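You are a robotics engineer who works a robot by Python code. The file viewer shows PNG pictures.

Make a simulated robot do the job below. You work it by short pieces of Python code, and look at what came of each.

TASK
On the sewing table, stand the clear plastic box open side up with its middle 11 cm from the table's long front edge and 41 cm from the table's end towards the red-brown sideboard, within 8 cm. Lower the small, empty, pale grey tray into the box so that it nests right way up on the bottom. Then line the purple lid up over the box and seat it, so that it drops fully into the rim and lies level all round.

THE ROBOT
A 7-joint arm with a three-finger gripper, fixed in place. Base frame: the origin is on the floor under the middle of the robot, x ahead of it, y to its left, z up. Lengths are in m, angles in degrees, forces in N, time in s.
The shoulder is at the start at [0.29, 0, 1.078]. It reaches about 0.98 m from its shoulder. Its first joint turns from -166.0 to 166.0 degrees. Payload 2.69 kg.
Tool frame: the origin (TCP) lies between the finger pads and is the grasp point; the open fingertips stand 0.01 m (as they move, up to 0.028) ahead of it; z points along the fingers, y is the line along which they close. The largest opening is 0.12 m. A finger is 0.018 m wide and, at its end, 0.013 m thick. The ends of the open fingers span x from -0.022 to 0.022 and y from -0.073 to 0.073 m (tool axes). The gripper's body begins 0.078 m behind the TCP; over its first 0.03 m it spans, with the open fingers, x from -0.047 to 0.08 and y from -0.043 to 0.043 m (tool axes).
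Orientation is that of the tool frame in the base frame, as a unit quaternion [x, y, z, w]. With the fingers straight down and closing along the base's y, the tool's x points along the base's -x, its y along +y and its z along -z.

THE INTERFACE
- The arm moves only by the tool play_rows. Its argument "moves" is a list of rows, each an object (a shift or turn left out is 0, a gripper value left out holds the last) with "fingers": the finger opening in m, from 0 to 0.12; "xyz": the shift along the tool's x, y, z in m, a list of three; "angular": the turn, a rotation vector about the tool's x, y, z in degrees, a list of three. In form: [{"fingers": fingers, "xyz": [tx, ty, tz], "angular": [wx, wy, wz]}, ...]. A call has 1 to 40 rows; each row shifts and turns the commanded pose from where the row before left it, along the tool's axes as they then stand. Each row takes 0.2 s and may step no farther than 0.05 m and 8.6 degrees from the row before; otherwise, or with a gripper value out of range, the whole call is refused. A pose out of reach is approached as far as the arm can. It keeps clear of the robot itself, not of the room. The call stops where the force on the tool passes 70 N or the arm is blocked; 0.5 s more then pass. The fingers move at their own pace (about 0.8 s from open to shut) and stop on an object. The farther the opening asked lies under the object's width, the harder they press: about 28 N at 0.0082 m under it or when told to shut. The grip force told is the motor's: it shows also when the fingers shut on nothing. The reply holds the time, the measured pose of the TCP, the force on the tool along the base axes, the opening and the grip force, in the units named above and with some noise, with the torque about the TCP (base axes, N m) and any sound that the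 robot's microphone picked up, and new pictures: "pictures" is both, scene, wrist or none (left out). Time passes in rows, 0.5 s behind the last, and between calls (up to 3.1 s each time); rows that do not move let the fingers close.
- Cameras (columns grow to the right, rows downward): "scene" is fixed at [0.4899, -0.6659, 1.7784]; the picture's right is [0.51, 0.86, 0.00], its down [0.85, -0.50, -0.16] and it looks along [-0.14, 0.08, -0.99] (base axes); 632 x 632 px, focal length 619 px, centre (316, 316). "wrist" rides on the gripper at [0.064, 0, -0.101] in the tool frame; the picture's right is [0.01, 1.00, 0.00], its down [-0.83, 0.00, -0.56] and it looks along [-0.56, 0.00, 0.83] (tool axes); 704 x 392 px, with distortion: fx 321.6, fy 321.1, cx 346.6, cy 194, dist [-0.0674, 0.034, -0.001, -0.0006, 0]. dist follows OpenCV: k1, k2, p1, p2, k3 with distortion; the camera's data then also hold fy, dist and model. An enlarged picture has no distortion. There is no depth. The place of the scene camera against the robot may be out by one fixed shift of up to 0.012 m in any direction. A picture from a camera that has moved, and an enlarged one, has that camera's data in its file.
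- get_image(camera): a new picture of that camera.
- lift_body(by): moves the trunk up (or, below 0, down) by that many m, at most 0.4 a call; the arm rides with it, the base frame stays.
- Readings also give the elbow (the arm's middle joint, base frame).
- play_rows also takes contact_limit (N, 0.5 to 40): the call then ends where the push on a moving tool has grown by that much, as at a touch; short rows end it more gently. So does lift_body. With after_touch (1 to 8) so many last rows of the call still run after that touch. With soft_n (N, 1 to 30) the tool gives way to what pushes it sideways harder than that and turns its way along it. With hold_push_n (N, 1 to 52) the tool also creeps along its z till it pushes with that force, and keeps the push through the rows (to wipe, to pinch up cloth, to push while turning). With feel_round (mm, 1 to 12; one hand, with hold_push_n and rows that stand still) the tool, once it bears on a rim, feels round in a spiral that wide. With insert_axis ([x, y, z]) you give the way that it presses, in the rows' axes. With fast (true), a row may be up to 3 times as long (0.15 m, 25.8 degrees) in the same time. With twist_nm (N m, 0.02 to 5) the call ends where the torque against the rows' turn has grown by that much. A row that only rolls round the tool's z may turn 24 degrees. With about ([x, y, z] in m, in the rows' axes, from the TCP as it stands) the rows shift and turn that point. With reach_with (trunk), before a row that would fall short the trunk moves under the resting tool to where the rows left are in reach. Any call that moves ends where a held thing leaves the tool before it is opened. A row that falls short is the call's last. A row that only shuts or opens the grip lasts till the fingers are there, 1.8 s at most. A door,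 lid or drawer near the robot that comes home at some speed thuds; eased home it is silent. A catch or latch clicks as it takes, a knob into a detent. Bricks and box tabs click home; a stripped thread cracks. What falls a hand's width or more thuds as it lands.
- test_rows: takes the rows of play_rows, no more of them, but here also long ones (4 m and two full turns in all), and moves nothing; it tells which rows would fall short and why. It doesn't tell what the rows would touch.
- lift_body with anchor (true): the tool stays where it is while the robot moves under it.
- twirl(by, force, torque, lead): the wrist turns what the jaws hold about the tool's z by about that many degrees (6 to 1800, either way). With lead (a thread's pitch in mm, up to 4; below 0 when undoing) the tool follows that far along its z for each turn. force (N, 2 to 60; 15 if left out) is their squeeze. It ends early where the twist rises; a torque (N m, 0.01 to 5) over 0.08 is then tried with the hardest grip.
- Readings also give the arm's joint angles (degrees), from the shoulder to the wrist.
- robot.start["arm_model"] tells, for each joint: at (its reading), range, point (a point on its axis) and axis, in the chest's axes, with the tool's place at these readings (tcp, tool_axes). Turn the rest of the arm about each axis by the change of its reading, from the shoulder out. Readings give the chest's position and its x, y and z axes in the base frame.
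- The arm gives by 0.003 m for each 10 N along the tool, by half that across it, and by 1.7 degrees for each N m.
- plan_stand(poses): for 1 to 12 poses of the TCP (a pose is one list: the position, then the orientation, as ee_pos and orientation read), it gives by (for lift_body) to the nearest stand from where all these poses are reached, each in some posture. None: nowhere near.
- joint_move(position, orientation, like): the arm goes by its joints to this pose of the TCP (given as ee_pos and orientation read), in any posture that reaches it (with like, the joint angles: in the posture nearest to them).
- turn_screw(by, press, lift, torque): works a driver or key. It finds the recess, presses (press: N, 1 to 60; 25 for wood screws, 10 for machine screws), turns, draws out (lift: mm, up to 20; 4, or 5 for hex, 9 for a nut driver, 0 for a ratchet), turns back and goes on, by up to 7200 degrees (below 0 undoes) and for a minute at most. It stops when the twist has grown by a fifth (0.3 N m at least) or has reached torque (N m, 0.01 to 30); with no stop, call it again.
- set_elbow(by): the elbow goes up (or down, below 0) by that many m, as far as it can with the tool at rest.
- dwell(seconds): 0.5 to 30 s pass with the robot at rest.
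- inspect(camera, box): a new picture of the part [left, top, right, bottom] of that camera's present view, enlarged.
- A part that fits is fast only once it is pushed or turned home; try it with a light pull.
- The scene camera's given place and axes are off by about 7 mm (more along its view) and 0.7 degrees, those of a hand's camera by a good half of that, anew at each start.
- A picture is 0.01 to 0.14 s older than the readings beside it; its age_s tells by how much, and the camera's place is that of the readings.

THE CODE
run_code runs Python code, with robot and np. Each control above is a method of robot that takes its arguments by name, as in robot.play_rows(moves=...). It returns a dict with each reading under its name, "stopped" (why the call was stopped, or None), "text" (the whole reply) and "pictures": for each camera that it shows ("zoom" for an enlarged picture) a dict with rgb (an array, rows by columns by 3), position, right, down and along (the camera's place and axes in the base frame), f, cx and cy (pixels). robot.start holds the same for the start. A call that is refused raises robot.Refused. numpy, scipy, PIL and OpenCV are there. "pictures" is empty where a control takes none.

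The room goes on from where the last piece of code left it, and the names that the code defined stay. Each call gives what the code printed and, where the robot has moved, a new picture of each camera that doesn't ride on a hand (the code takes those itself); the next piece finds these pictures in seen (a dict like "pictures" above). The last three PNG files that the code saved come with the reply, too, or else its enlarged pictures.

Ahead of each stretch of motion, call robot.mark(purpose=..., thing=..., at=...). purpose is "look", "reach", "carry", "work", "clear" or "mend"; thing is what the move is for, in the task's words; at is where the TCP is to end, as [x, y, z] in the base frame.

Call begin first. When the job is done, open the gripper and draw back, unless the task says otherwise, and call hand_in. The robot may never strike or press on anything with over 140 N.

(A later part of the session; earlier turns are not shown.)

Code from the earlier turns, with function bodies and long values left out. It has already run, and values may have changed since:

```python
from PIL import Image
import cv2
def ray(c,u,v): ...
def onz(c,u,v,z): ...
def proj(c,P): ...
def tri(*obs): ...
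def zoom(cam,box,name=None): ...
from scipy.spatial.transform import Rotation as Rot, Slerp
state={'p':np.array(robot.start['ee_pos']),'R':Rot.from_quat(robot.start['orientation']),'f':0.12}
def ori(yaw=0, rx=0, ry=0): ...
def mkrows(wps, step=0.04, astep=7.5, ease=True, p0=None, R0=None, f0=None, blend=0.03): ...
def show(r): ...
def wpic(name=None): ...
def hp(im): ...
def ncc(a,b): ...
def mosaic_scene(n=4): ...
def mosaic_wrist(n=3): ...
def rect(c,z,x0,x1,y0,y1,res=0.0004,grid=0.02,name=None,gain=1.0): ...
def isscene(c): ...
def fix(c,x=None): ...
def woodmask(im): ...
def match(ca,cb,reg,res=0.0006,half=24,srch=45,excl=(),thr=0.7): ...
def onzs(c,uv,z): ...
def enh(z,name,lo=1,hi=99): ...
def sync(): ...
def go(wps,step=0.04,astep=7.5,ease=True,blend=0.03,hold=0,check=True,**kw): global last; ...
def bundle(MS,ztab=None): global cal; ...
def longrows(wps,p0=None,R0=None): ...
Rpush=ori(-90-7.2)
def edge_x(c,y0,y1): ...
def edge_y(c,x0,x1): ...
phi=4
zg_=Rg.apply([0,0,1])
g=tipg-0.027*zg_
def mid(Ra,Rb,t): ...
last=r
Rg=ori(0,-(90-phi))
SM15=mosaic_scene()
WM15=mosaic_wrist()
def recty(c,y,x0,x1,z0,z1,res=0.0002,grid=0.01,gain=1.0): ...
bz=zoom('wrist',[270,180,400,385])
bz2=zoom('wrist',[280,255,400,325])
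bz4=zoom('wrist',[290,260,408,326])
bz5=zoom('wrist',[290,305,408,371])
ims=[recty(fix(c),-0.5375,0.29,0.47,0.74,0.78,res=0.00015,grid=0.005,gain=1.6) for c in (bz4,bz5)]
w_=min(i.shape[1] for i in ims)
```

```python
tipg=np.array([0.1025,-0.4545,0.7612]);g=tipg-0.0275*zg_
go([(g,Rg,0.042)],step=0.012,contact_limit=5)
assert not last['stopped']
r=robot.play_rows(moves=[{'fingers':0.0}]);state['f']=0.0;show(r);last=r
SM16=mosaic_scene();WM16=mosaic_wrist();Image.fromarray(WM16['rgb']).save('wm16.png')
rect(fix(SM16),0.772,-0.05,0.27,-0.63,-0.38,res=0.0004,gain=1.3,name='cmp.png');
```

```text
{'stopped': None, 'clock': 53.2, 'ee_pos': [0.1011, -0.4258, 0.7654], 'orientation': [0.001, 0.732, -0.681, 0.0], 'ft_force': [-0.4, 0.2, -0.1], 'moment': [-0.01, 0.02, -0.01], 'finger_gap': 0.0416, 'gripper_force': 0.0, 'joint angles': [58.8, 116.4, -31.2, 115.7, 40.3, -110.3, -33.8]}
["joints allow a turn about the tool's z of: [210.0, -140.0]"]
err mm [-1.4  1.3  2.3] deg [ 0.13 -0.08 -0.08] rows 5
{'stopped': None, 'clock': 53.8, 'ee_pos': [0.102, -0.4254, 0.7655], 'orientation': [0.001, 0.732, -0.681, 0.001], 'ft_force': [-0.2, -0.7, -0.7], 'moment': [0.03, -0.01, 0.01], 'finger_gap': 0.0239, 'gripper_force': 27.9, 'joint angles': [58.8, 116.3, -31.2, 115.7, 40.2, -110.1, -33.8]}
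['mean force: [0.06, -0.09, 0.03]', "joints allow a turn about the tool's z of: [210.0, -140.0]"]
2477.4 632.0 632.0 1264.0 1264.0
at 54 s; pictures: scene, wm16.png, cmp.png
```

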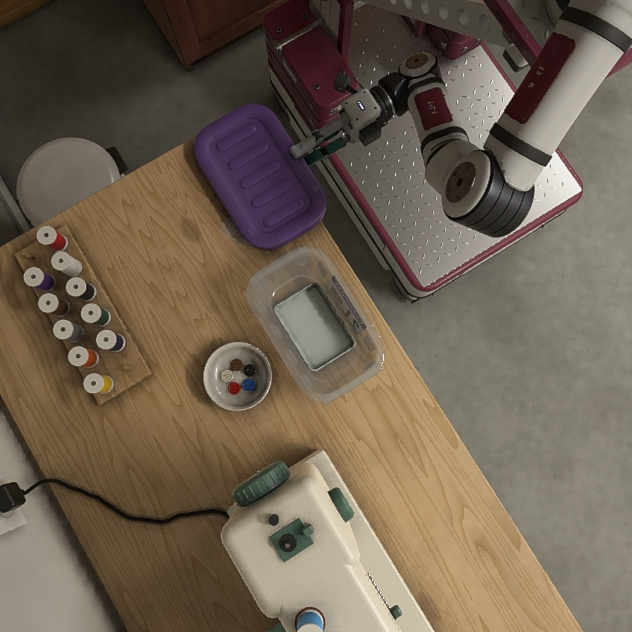

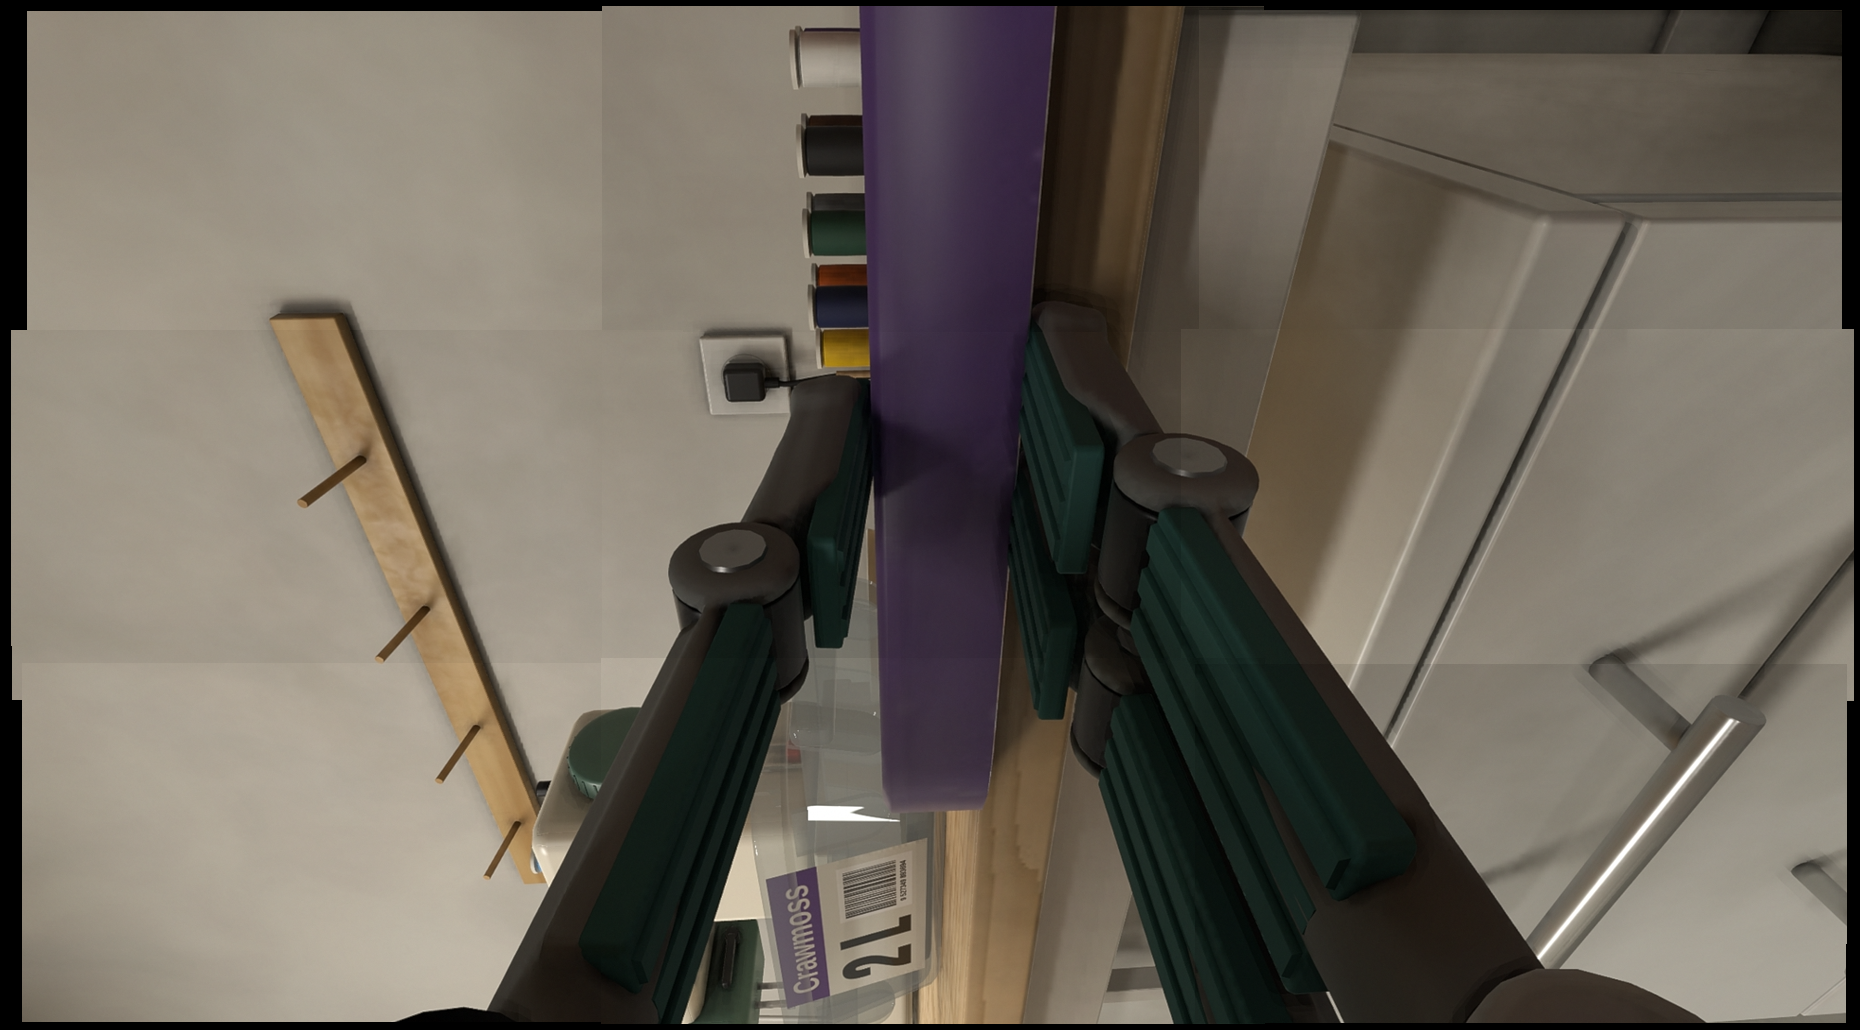

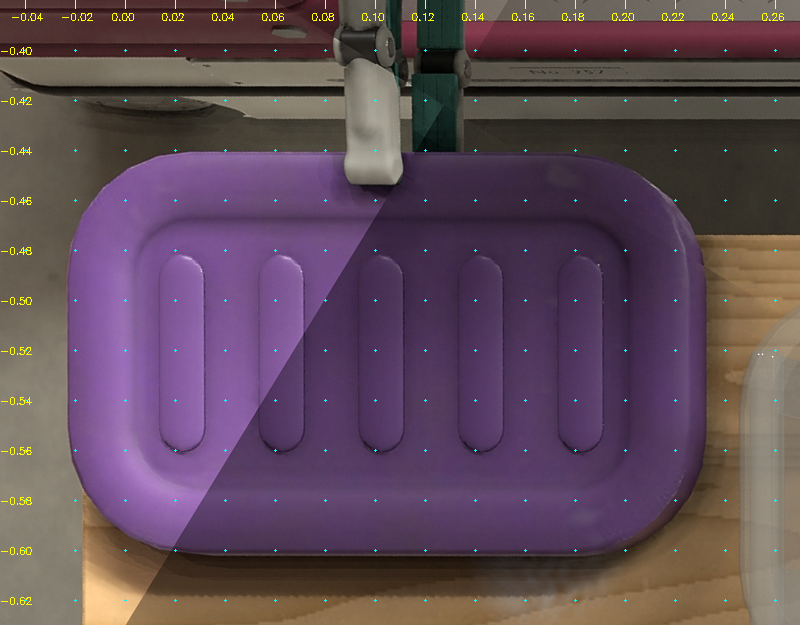

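```python
pG=np.array(last['ee_pos']);RG=Rot.from_quat(last['orientation'])
robot.mark(purpose='carry',thing='purple lid',at=[0.3775,-0.484,0.856])
go([(g+[0,-0.002,0.016],Rg,None),(g+[0,-0.02,0.05],Rg,None)],step=0.016,blend=0.01)
SM17=mosaic_scene();WM17=mosaic_wrist();Image.fromarray(WM17['rgb']).save('wm17.png')
rect(fix(SM17),0.822,-0.05,0.27,-0.65,-0.40,res=0.0004,gain=1.3,name='cmp.png');
```

```text
{'stopped': None, 'clock': 55.2, 'ee_pos': [0.1023, -0.4469, 0.8144], 'orientation': [0.002, 0.731, -0.683, 0.001], 'ft_force': [-0.5, 0.0, -1.3], 'moment': [0.1, 0.0, -0.01], 'finger_gap': 0.0239, 'gripper_force': 27.5, 'joint angles': [58.1, 110.8, -35.0, 121.8, 37.2, -109.7, -30.9]}
["joints allow a turn about the tool's z of: [210.0, -150.0]"]
err mm [-0.2  0.2  1.3] deg [-0.11 -0.24 -0.09] rows 5
2477.4 632.0 632.0 1264.0 1264.0
at 55 s; pictures: scene, wm17.png, cmp.png
```

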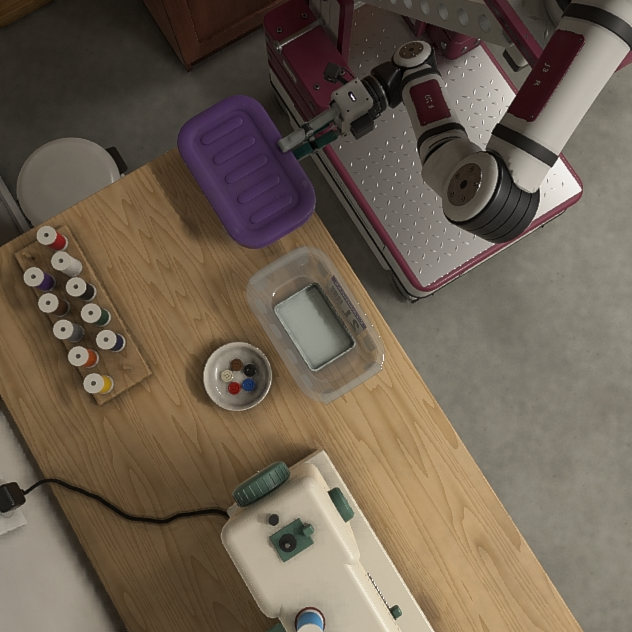

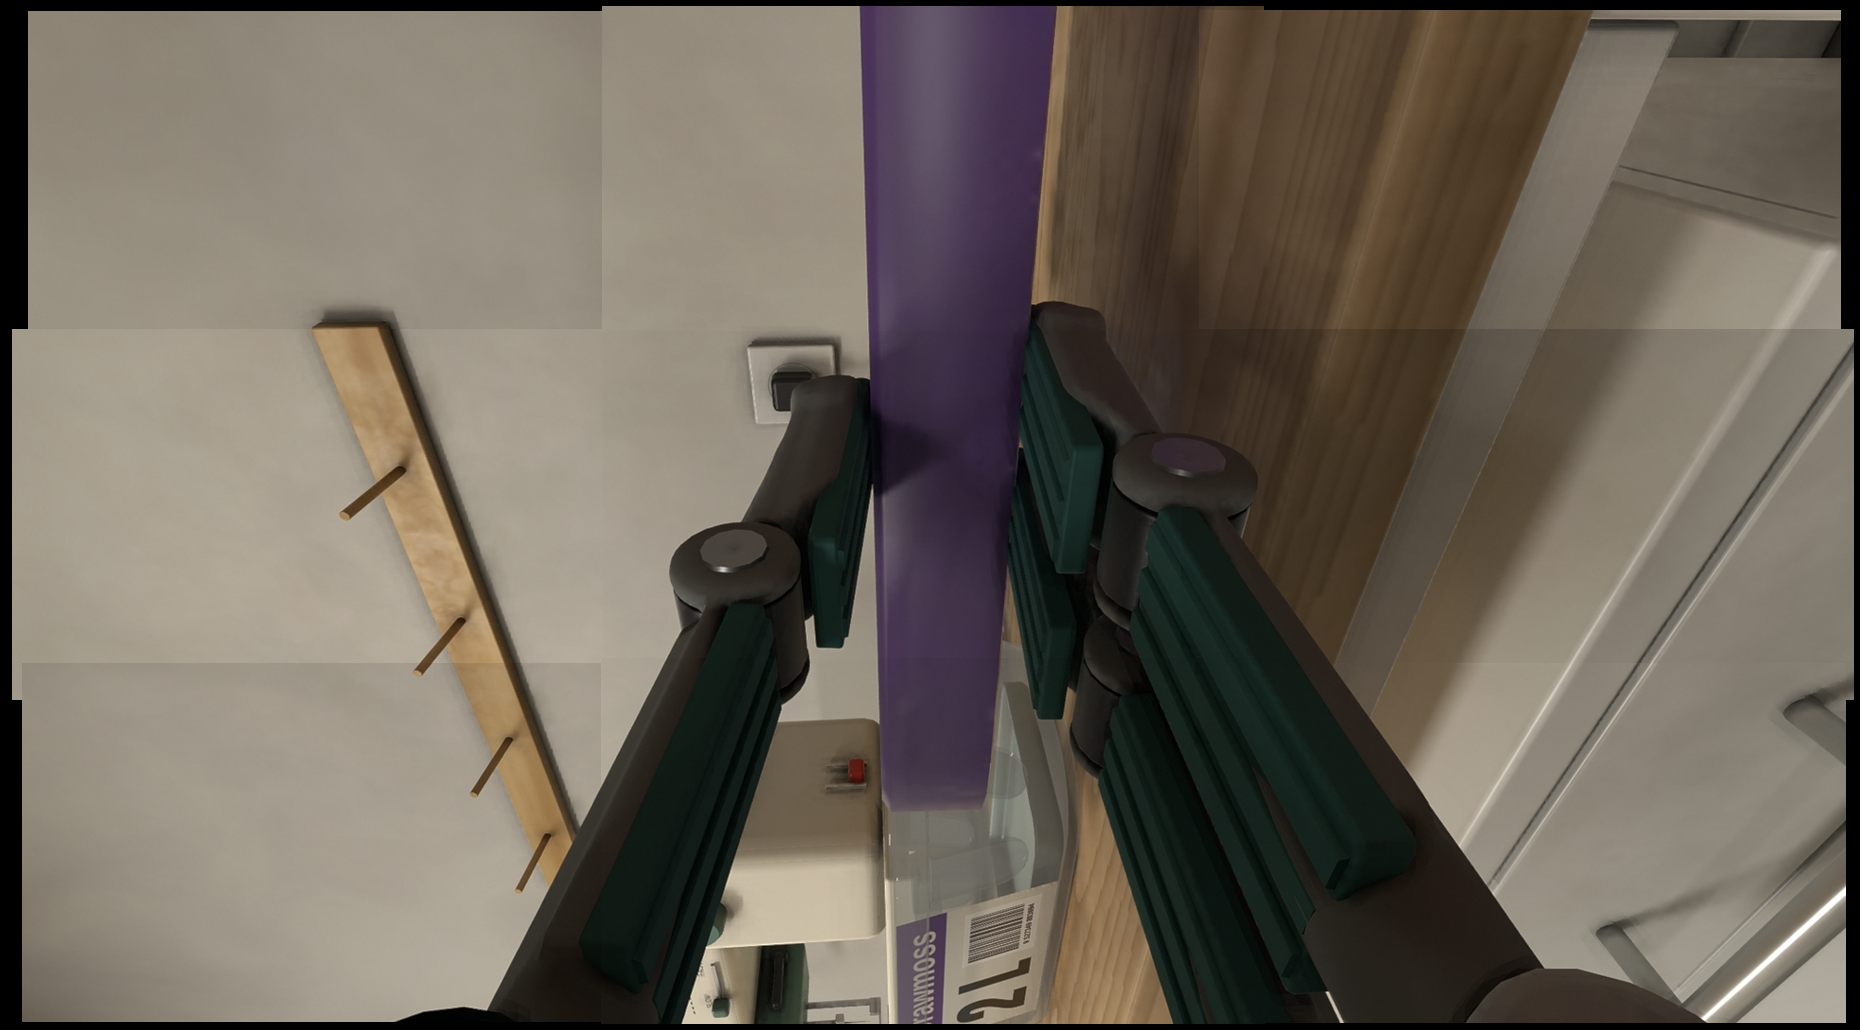

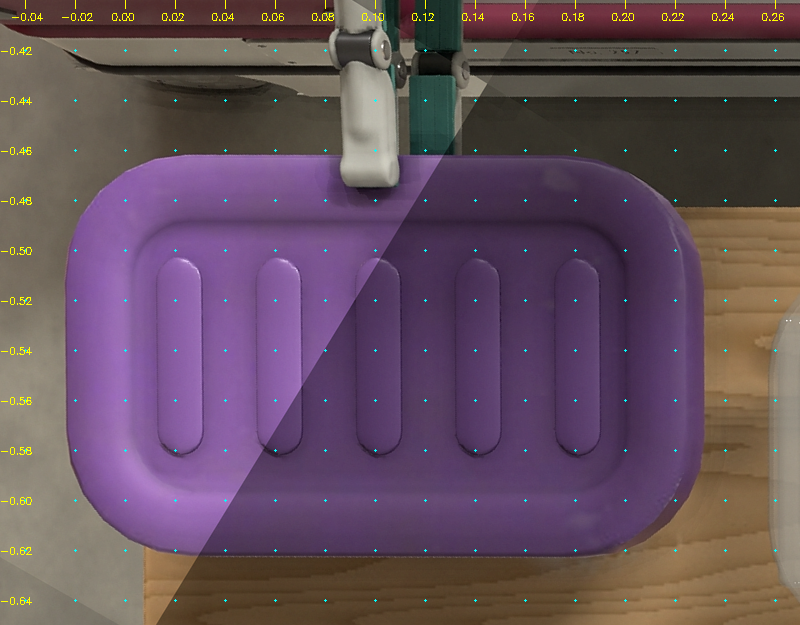

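```python
zA=zoom('scene',[238,238,343,343]);zB=zoom('scene',[288,303,393,408])
def enh2(im):
    g=im.astype(float); s=(g[...,2]+1)/(g[...,0]+1); return cv2.applyColorMap(np.clip((s-0.35)/0.65*255,0,255).astype(np.uint8),cv2.COLORMAP_TURBO)[...,::-1]
A=rect(fix(SM17),0.821,0.245,0.51,-0.665,-0.49,res=0.0002,grid=0,gain=1.0)
ratio=(A[...,2]+1.)/(A[...,0]+1.)
xs=0.245+0.0002*np.arange(A.shape[1]);ys=-0.49-0.0002*np.arange(A.shape[0])
from scipy.ndimage import gaussian_filter1d as g1
def edge(prof,coord,lo,hi,sign):
    d=sign*g1(prof,1.5,order=1);m=(coord>lo)&(coord<hi);return coord[m][np.argmax(d[m])]
for y in (-0.555,-0.578,-0.60):
    pr=ratio[abs(ys-y)<0.008].mean(0);print('y',y,edge(pr,xs,0.252,0.2595,1).round(4),edge(pr,xs,0.494,0.505,-1).round(4))
for x in (0.32,0.35,0.38,0.41,0.44):
    pr=ratio[:,abs(xs-x)<0.01].mean(1);print('x',x,edge(pr,ys,-0.507,-0.497,1).round(4),edge(pr,ys,-0.66,-0.649,-1).round(4))
Image.fromarray(np.ascontiguousarray(enh2(A))).save('a.png')
def ribs(c,R,p,name=None):
    # picture of the lid's plane: R,p = lid frame (origin at the rib pattern's middle)
    res=0.0003;a=np.arange(-0.135,0.135,res);b=np.arange(0.09,-0.09,-res);X,Y=np.meshgrid(a,b)
    P=p+R.apply(np.c_[X.ravel(),Y.ravel(),np.zeros(X.size)]);uv=(proj(fix(c),P)-0.5).astype(np.float32)
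    im=cv2.remap(c['rgb'],uv[:,0].reshape(X.shape),uv[:,1].reshape(X.shape),cv2.INTER_CUBIC)
    if name: Image.fromarray(im).save(name)
    return im
L0=np.array([0.1022,-0.521,0.772]);ref=ribs(SM15,Rot.identity(),L0)
def lidfit(c,R,p):
    im=ribs(c,R,p);f=lambda i:np.clip(hp(np.ascontiguousarray(i))/ (cv2.GaussianBlur(i.mean(2).astype(np.float32),(0,0),6)+1),-0.15,0.15)
    a,b=f(ref),f(im);out=[]
    for xc in (-0.08,-0.04,0,0.04,0.08):
        u=int((xc+0.135)/0.0003);t=a[150:450,u-45:u+45];m=cv2.matchTemplate(b[110:490,u-85:u+85],t,cv2.TM_CCOEFF_NORMED);_,mx,_,(iu,iv)=cv2.minMaxLoc(m)
        out.append((round((iu-40)*0.3,1),round(-(iv-40)*0.3,1),round(mx,2)))
    return out
def lidpose(r=None):
    r=last if r is None else r
    D=Rot.from_quat(r['orientation'])*RG.inv();return D,np.array(r['ee_pos'])+D.apply(L0+[0,0,0.0005]-pG)
print(lidpose()[1],lidfit(SM17,*lidpose()))
```

```text
y -0.555 0.257 0.4984
y -0.578 0.2568 0.4986
y -0.6 0.257 0.4986
x 0.32 -0.5034 -0.6548
x 0.35 -0.5034 -0.655
x 0.38 -0.5034 -0.655
x 0.41 -0.5034 -0.655
x 0.44 -0.5036 -0.6548
[ 0.10234972 -0.5424693   0.82180995] [(-1.5, -0.3, 0.89), (-1.5, -0.3, 0.57), (-1.5, -0.3, 0.7), (-1.5, -0.3, 0.9), (-1.5, 0.0, 0.89)]
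at 55 s; pictures: a.png
```

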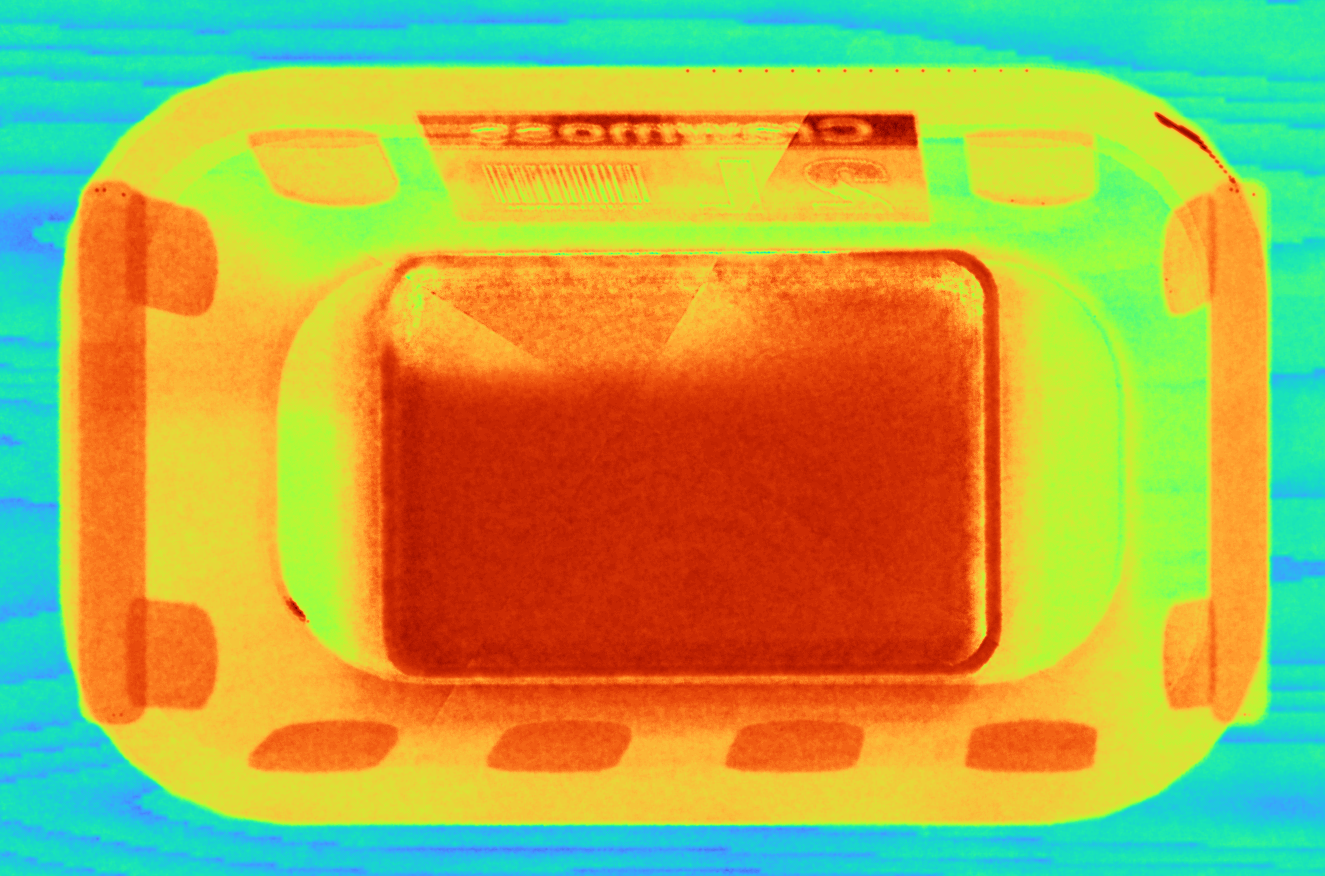

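```python
B0=np.array([0.1022,-0.441,0.7513]);Bt=RG.inv().apply(B0-pG)
def hand(B,alpha,yaw=0):
    R=Rot.from_euler('z',yaw,degrees=True)*Rot.from_euler('x',alpha,degrees=True)*RG
    return np.array(B,float)-R.apply(Bt),R
def Bnow():
    R=Rot.from_quat(last['orientation']);return (np.array(last['ee_pos'])+R.apply(Bt)).round(4),(R*RG.inv()).as_rotvec(degrees=True).round(2)
print(Bt,hand((0.3777,-0.505,0.838),13)[1].apply([0,0,1]),Bnow())
rows,_=mkrows([(*hand((0.112,-0.475,0.86),0),None),(*hand((0.25,-0.497,0.882),6),None),(*hand((0.3777,-0.505,0.882),13),None),(*hand((0.3777,-0.505,0.836),13),None),(*hand((0.3777,-0.492,0.80),13),None),(*hand((0.3777,-0.46,0.80),13),None)],step=0.03)
print(robot.test_rows(moves=rows)['text'])
robot.mark(purpose='carry',thing='purple lid',at=hand((0.3777,-0.505,0.838),13)[0].round(4).tolist())
go([(*hand((0.112,-0.475,0.86),0),None),(*hand((0.25,-0.497,0.882),6),None),(*hand((0.365,-0.505,0.884),12.5),None),(*hand((0.3777,-0.505,0.872),13),None)],step=0.026,blend=0.025)
SM18=mosaic_scene();WM18=mosaic_wrist();Image.fromarray(WM18['rgb']).save('wm18.png')
print(Bnow(),lidpose()[1],lidfit(SM18,*lidpose()));ribs(SM18,*lidpose(),name='a.png');
```

```text
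[-0.00016145  0.01303891  0.01658315] [ 1.02042143e-04 -9.55617336e-01 -2.94610756e-01] (array([ 0.1025, -0.4626,  0.8003]), array([-0.25, -0.08, -0.08]))
every row is in reach
{'stopped': None, 'clock': 59.4, 'ee_pos': [0.3763, -0.4939, 0.8911], 'orientation': [0.003, 0.804, -0.594, 0.001], 'ft_force': [-0.3, 0.0, -1.2], 'moment': [0.09, -0.01, 0.0], 'finger_gap': 0.0236, 'gripper_force': 27.7, 'joint angles': [27.9, 74.3, -28.5, 129.1, 36.2, -68.4, -53.6]}
["joints allow a turn about the tool's z of: [340.0, -190.0]"]
err mm [-1.2 -0.9  1.8] deg [-0.05 -0.14 -0.17] rows 15
2477.4 632.0 632.0 1264.0 1264.0
(array([ 0.3765, -0.5059,  0.8738]), array([12.95, -0.16, -0.15])) [ 0.37626042 -0.58863705  0.87649557] [(1.2, 0.0, 0.81), (1.2, 0.0, 0.63), (1.5, 0.0, 0.72), (1.5, 0.0, 0.76), (1.5, 0.0, 0.76)]
at 59 s; pictures: scene, wm18.png, a.png
```

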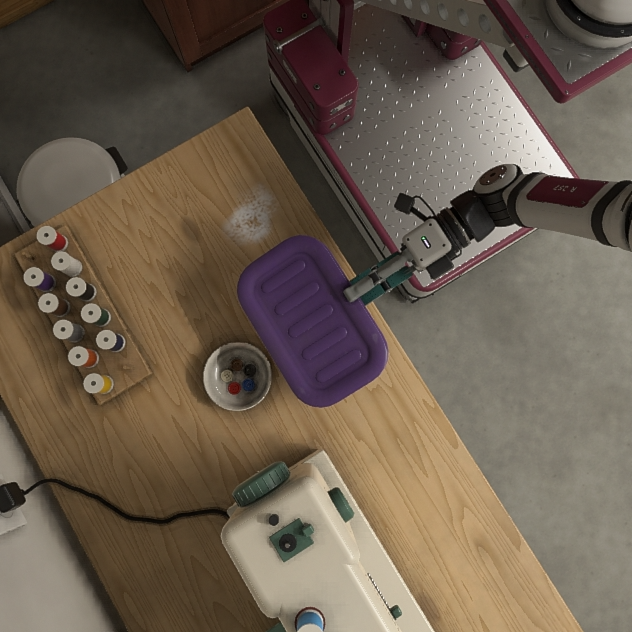

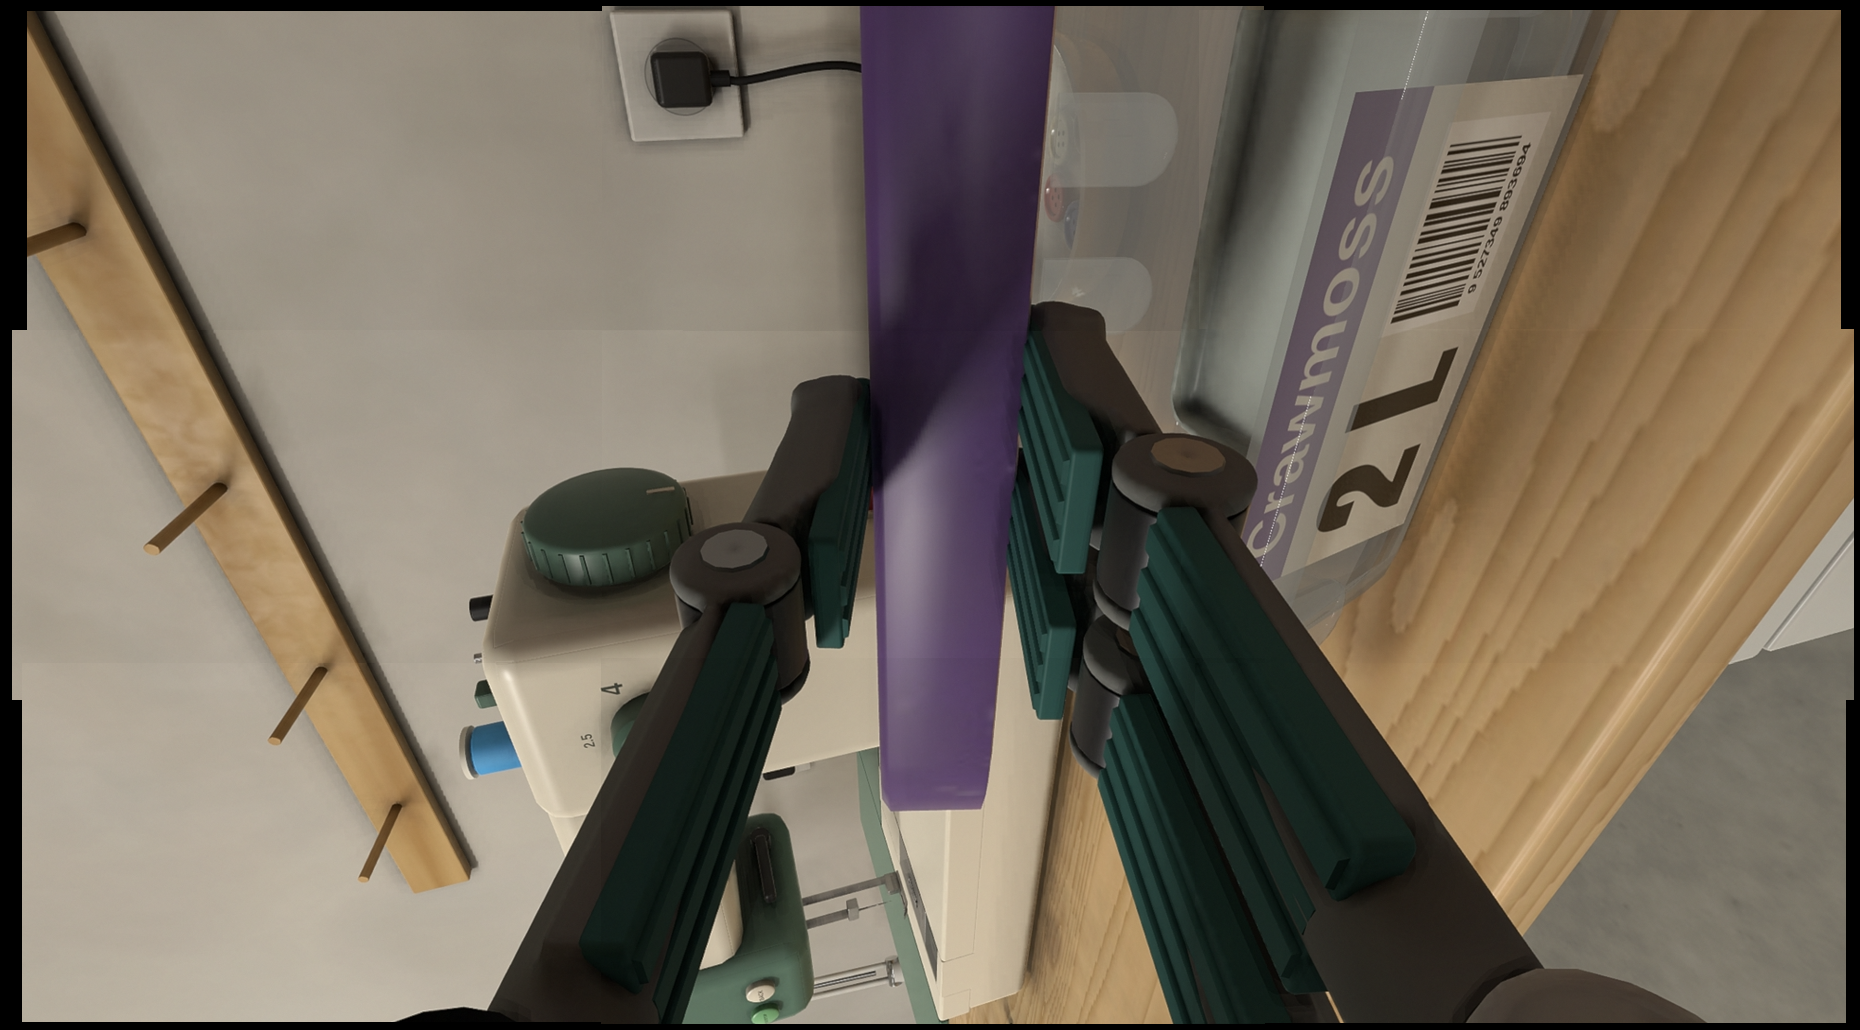

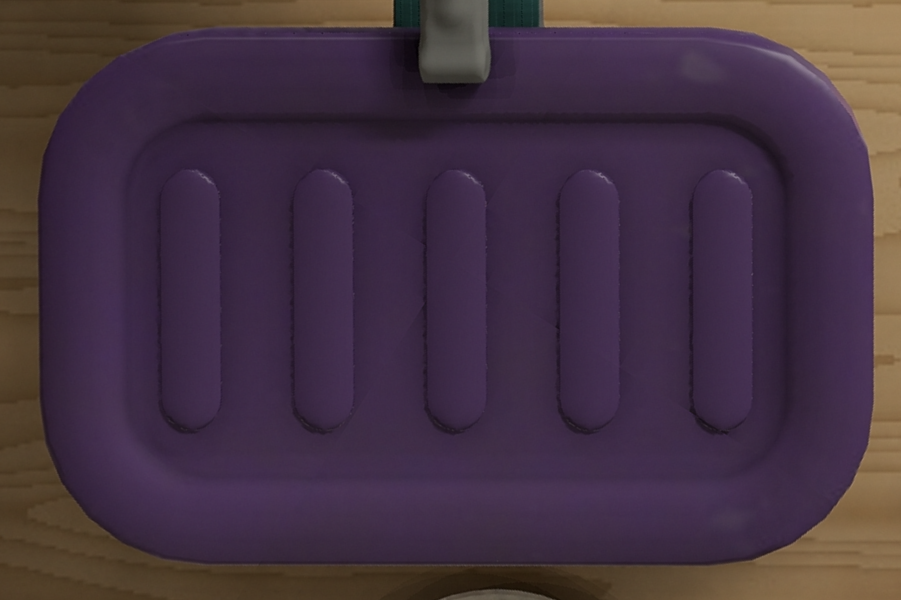

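```python
print(proj(fix(WM18),[[0.3283,-0.5125,0.8215],[0.4283,-0.5125,0.8215],[0.33,-0.5034,0.821],[0.33,-0.5034,0.810]]), onz(fix(WM18),1355,93,0.8215))
zp=zoom('scene',[200,165,305,270],'zp.png')
```

```text
[[1359.00209476  103.82310084]
 [1220.16301149  608.00833153]
 [1403.93947631  125.29113396]
 [1464.99580584  121.99082349]] [ 0.32699097 -0.51389892  0.8215    ]
at 59 s; pictures: zp.png
```

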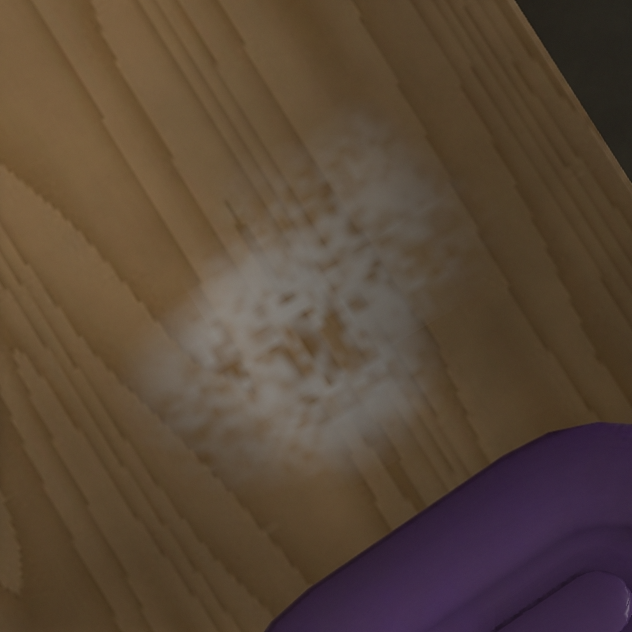

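```python
go([(*hand((0.3775,-0.5045,0.850),13),None),(*hand((0.3775,-0.5025,0.834),13),None)],step=0.005,blend=0.004,contact_limit=2)
SM19=mosaic_scene();WM19=mosaic_wrist();Image.fromarray(WM19['rgb']).save('wm19.png')
print(Bnow(),lidpose()[1],lidfit(SM19,*lidpose()));ribs(SM19,*lidpose(),name='a.png');
```

```text
{'stopped': "stopped in row 10: the force on the tool changed by as much as was asked; the commanded pose now lies on the row's line, as far along as the tool got", 'clock': 61.8, 'ee_pos': [0.3762, -0.4924, 0.8602], 'orientation': [0.001, 0.802, -0.598, 0.001], 'ft_force': [-0.4, -0.2, 1.0], 'moment': [-0.2, 0.09, 0.08], 'finger_gap': 0.0236, 'gripper_force': 27.4, 'joint angles': [28.0, 79.7, -27.1, 125.8, 38.9, -70.0, -52.6]}
["joints allow a turn about the tool's z of: [340.0, -180.0]", "stopped in row 10: the force on the tool changed by as much as was asked; the commanded pose now lies on the row's line, as far along as the tool got"]
err mm [-1.1 -1.9  8.9] deg [-0.55 -0.    0.02] rows 10
2477.4 632.0 632.0 1264.0 1264.0
(array([ 0.3764, -0.5046,  0.843 ]), array([12.45, -0.  ,  0.02])) [ 0.3764294  -0.58726176  0.8464307 ] [(0.3, 0.6, 0.84), (0.3, 0.6, 0.64), (0.3, 0.6, 0.74), (0.3, 0.9, 0.78), (0.3, 0.9, 0.78)]
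at 62 s; pictures: scene, wm19.png, a.png
```

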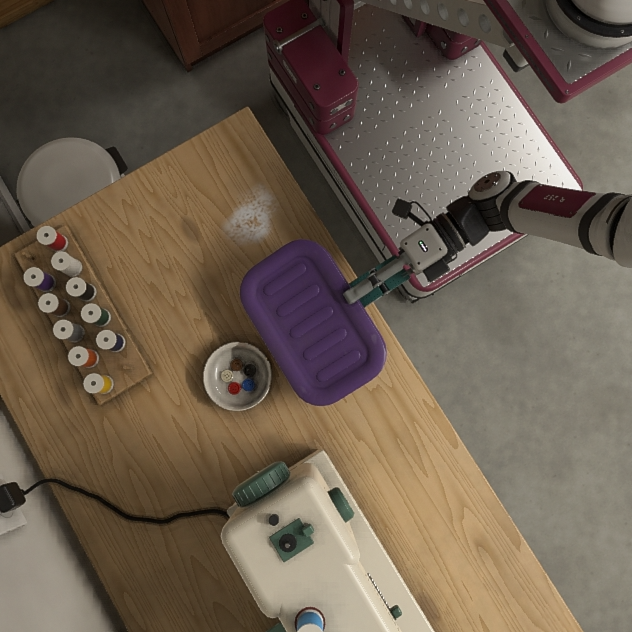

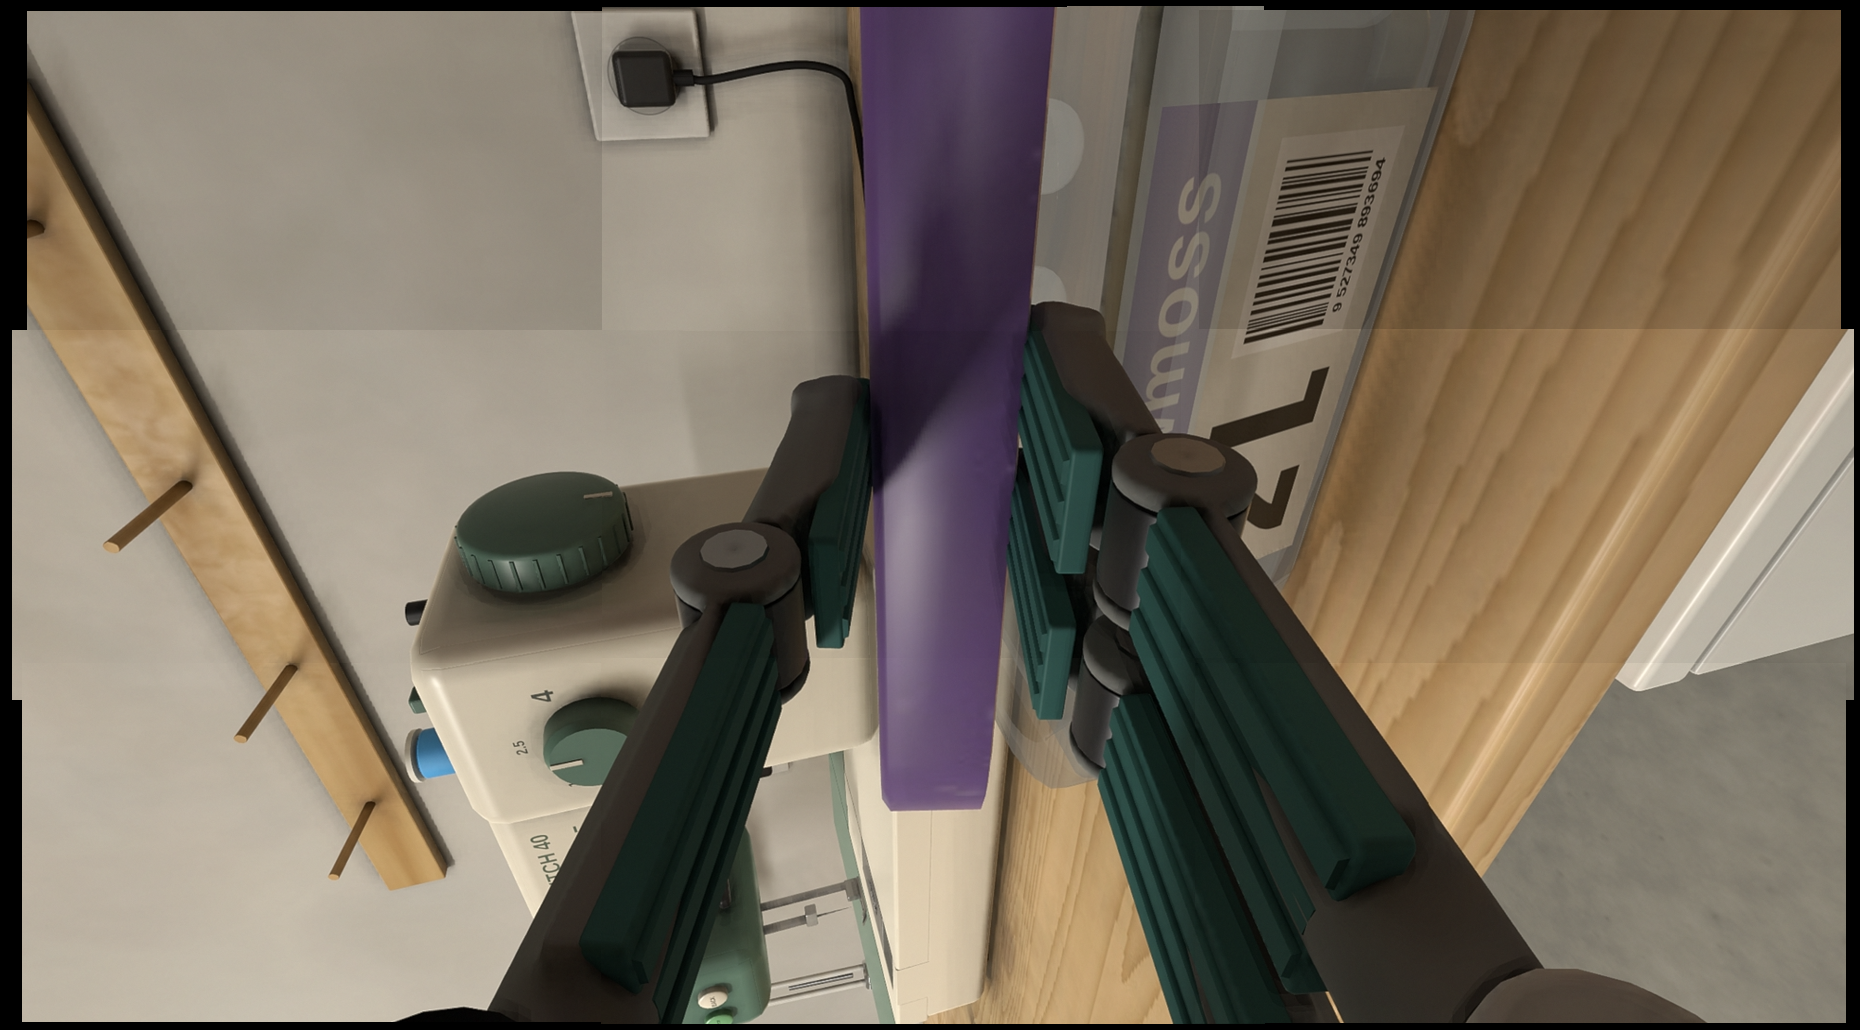

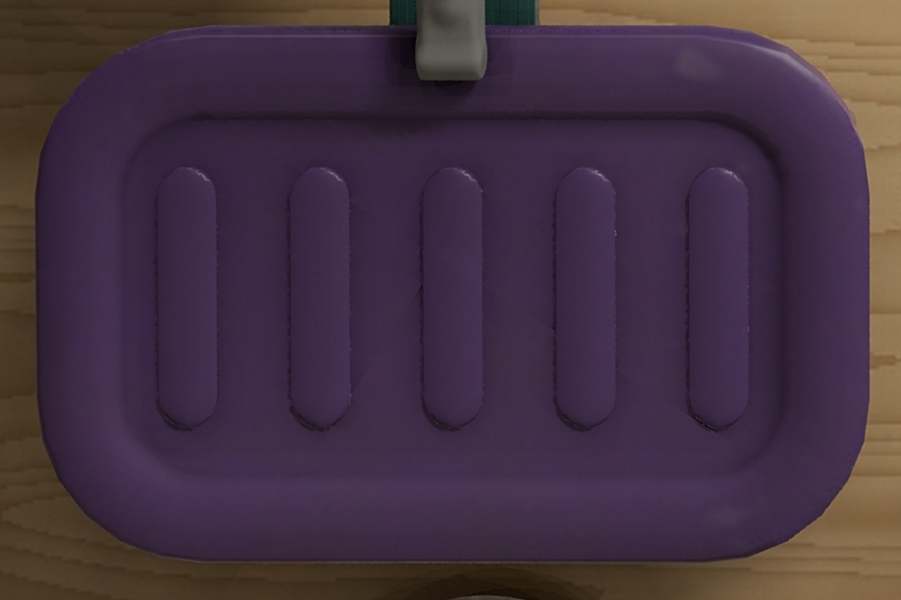

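```python
B,_=Bnow()
state['R']=hand(B,12.8)[1]
p=state['p'].copy()
go([(p+[0.0005,0.0032,0.0005],None,None),(p+[0.0005,0.0036,-0.006],None,None)],step=0.002,blend=0.001,contact_limit=2)
SM20=mosaic_scene();WM20=mosaic_wrist();Image.fromarray(WM20['rgb']).save('wm20.png')
print(Bnow(),lidpose()[1],lidfit(SM20,*lidpose()));print(robot.dwell(seconds=0.5)['text'] if False else '')
```

```text
{'stopped': "stopped in row 5: the force on the tool changed by as much as was asked; the commanded pose now lies on the row's line, as far along as the tool got", 'clock': 63.4, 'ee_pos': [0.3764, -0.49, 0.8591], 'orientation': [0.0, 0.8, -0.6, -0.001], 'ft_force': [0.3, -1.5, 0.9], 'moment': [-0.18, 0.12, 0.04], 'finger_gap': 0.0236, 'gripper_force': 28.5, 'joint angles': [27.6, 79.9, -26.9, 126.0, 39.5, -70.2, -52.7]}
["joints allow a turn about the tool's z of: [340.0, -180.0]", "stopped in row 5: the force on the tool changed by as much as was asked; the commanded pose now lies on the row's line, as far along as the tool got"]
err mm [-0.3 -1.2  4.9] deg [-0.67  0.25 -0.03] rows 7
2477.4 632.0 632.0 1264.0 1264.0
(array([ 0.3765, -0.5023,  0.8419]), array([12.13,  0.24, -0.06])) [ 0.37649444 -0.58493746  0.84586102] [(0.6, 1.2, 0.8), (0.6, 1.5, 0.64), (0.6, 1.5, 0.73), (0.9, 1.5, 0.78), (0.9, 1.5, 0.78)]
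at 63 s; pictures: scene, wm20.png
```

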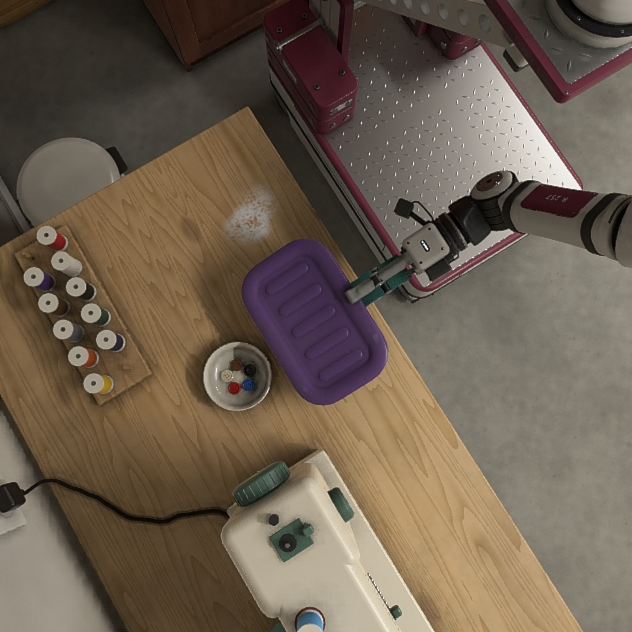

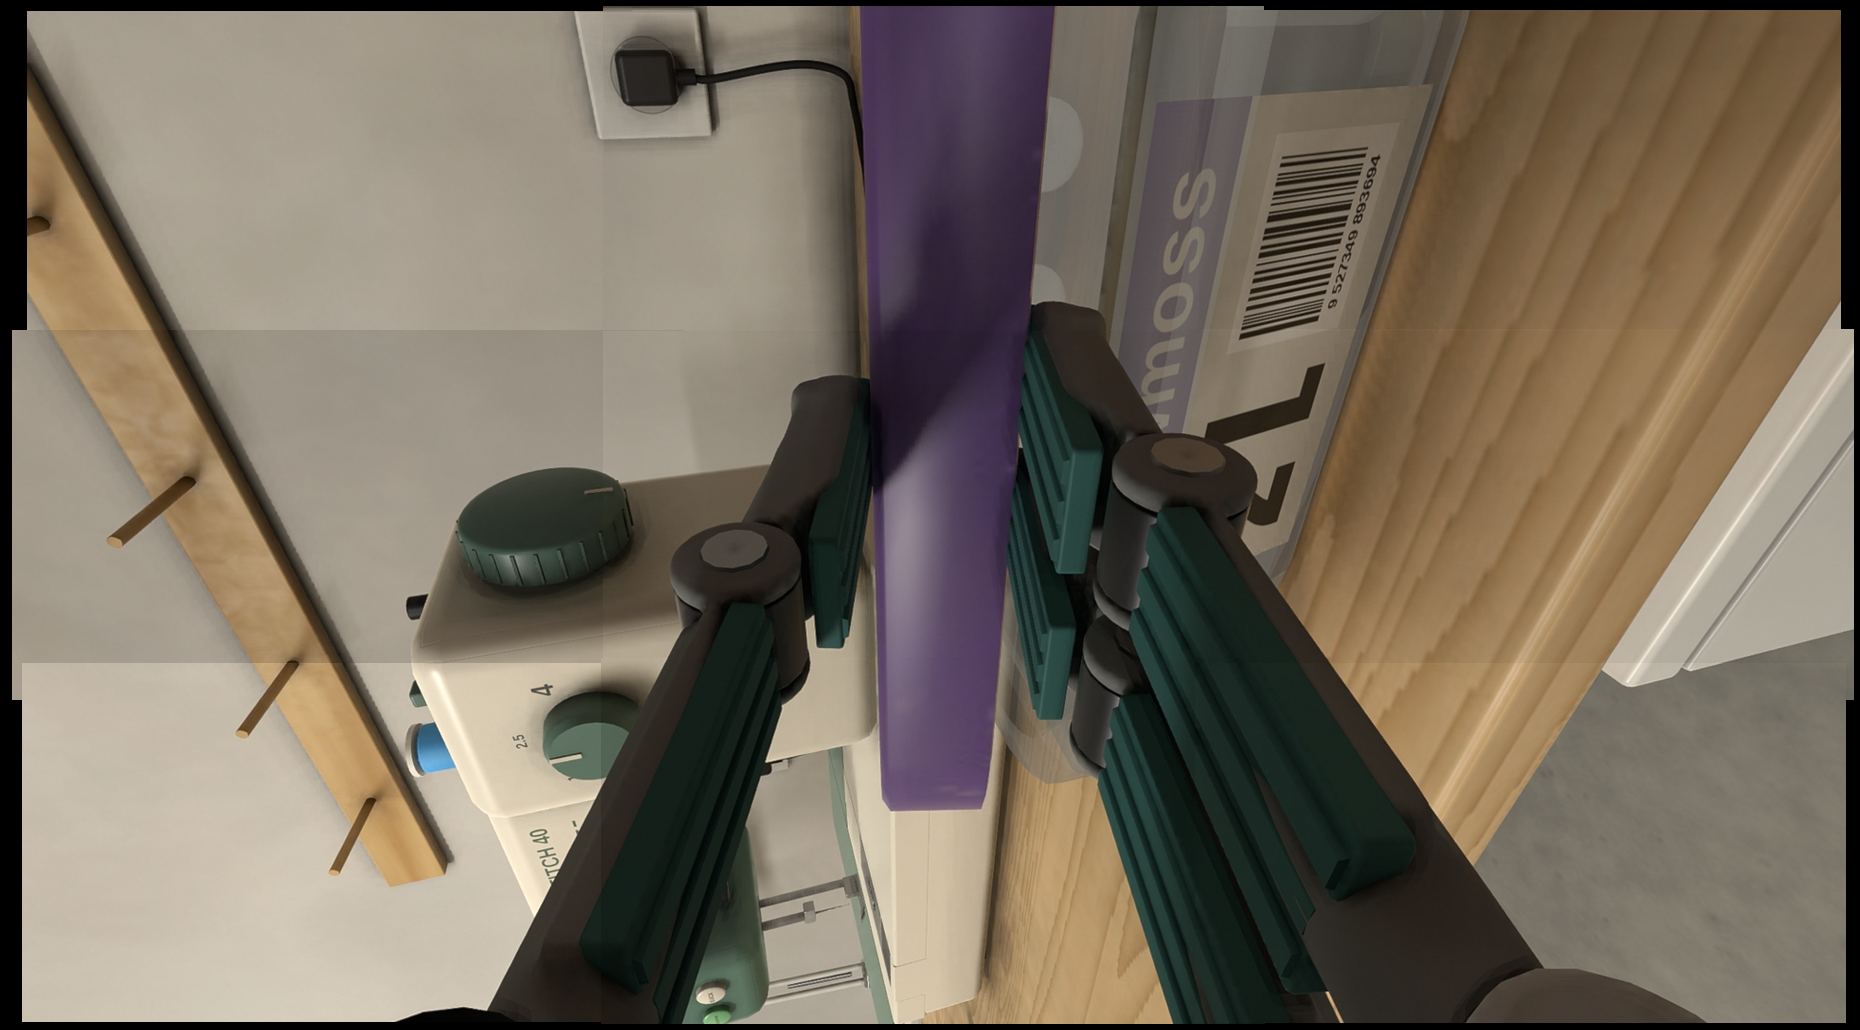

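```python
p=state['p'].copy();R=state['R'];yt=R.apply([0,1,0]);zt2=R.apply([0,0,1])
robot.mark(purpose='carry',thing='purple lid',at=(p-0.005*yt-0.007*zt2+[0,0,-0.037]).round(4).tolist())
state['f']=0.034
go([(p-0.0045*yt,None,0.034),(p-0.0045*yt-0.007*zt2,None,0.034)],step=0.0045,ease=False,blend=0.0005)
SM21=mosaic_scene();WM21=mosaic_wrist();Image.fromarray(WM21['rgb']).save('wm21.png')
D=Rot.from_euler('x',12.5,degrees=True);pL=np.array([0.3772,-0.5835,0.846])
print(lidfit(SM21,D,pL));ribs(SM21,D,pL,name='a.png')
print('label',onz(fix(WM20),1156,102,0.8215))
```

```text
{'stopped': None, 'clock': 64.4, 'ee_pos': [0.3767, -0.4826, 0.8648], 'orientation': [0.002, 0.804, -0.595, 0.002], 'ft_force': [-0.6, -0.2, -0.7], 'moment': [0.02, 0.01, -0.01], 'finger_gap': 0.0341, 'gripper_force': 0.1, 'joint angles': [27.3, 78.6, -26.9, 127.6, 38.7, -70.0, -52.1]}
["joints allow a turn about the tool's z of: [340.0, -190.0]"]
err mm [ 0.3  1.9 -0.6] deg [ 0.73 -0.41  0.02] rows 3
2477.4 632.0 632.0 1264.0 1264.0
[(0.3, -0.3, 0.85), (0.3, -0.3, 0.65), (0.3, 0.0, 0.74), (0.3, 0.3, 0.78), (0.3, 0.3, 0.79)]
label [ 0.32618218 -0.51009285  0.8215    ]
at 64 s; pictures: scene, wm21.png, a.png
```

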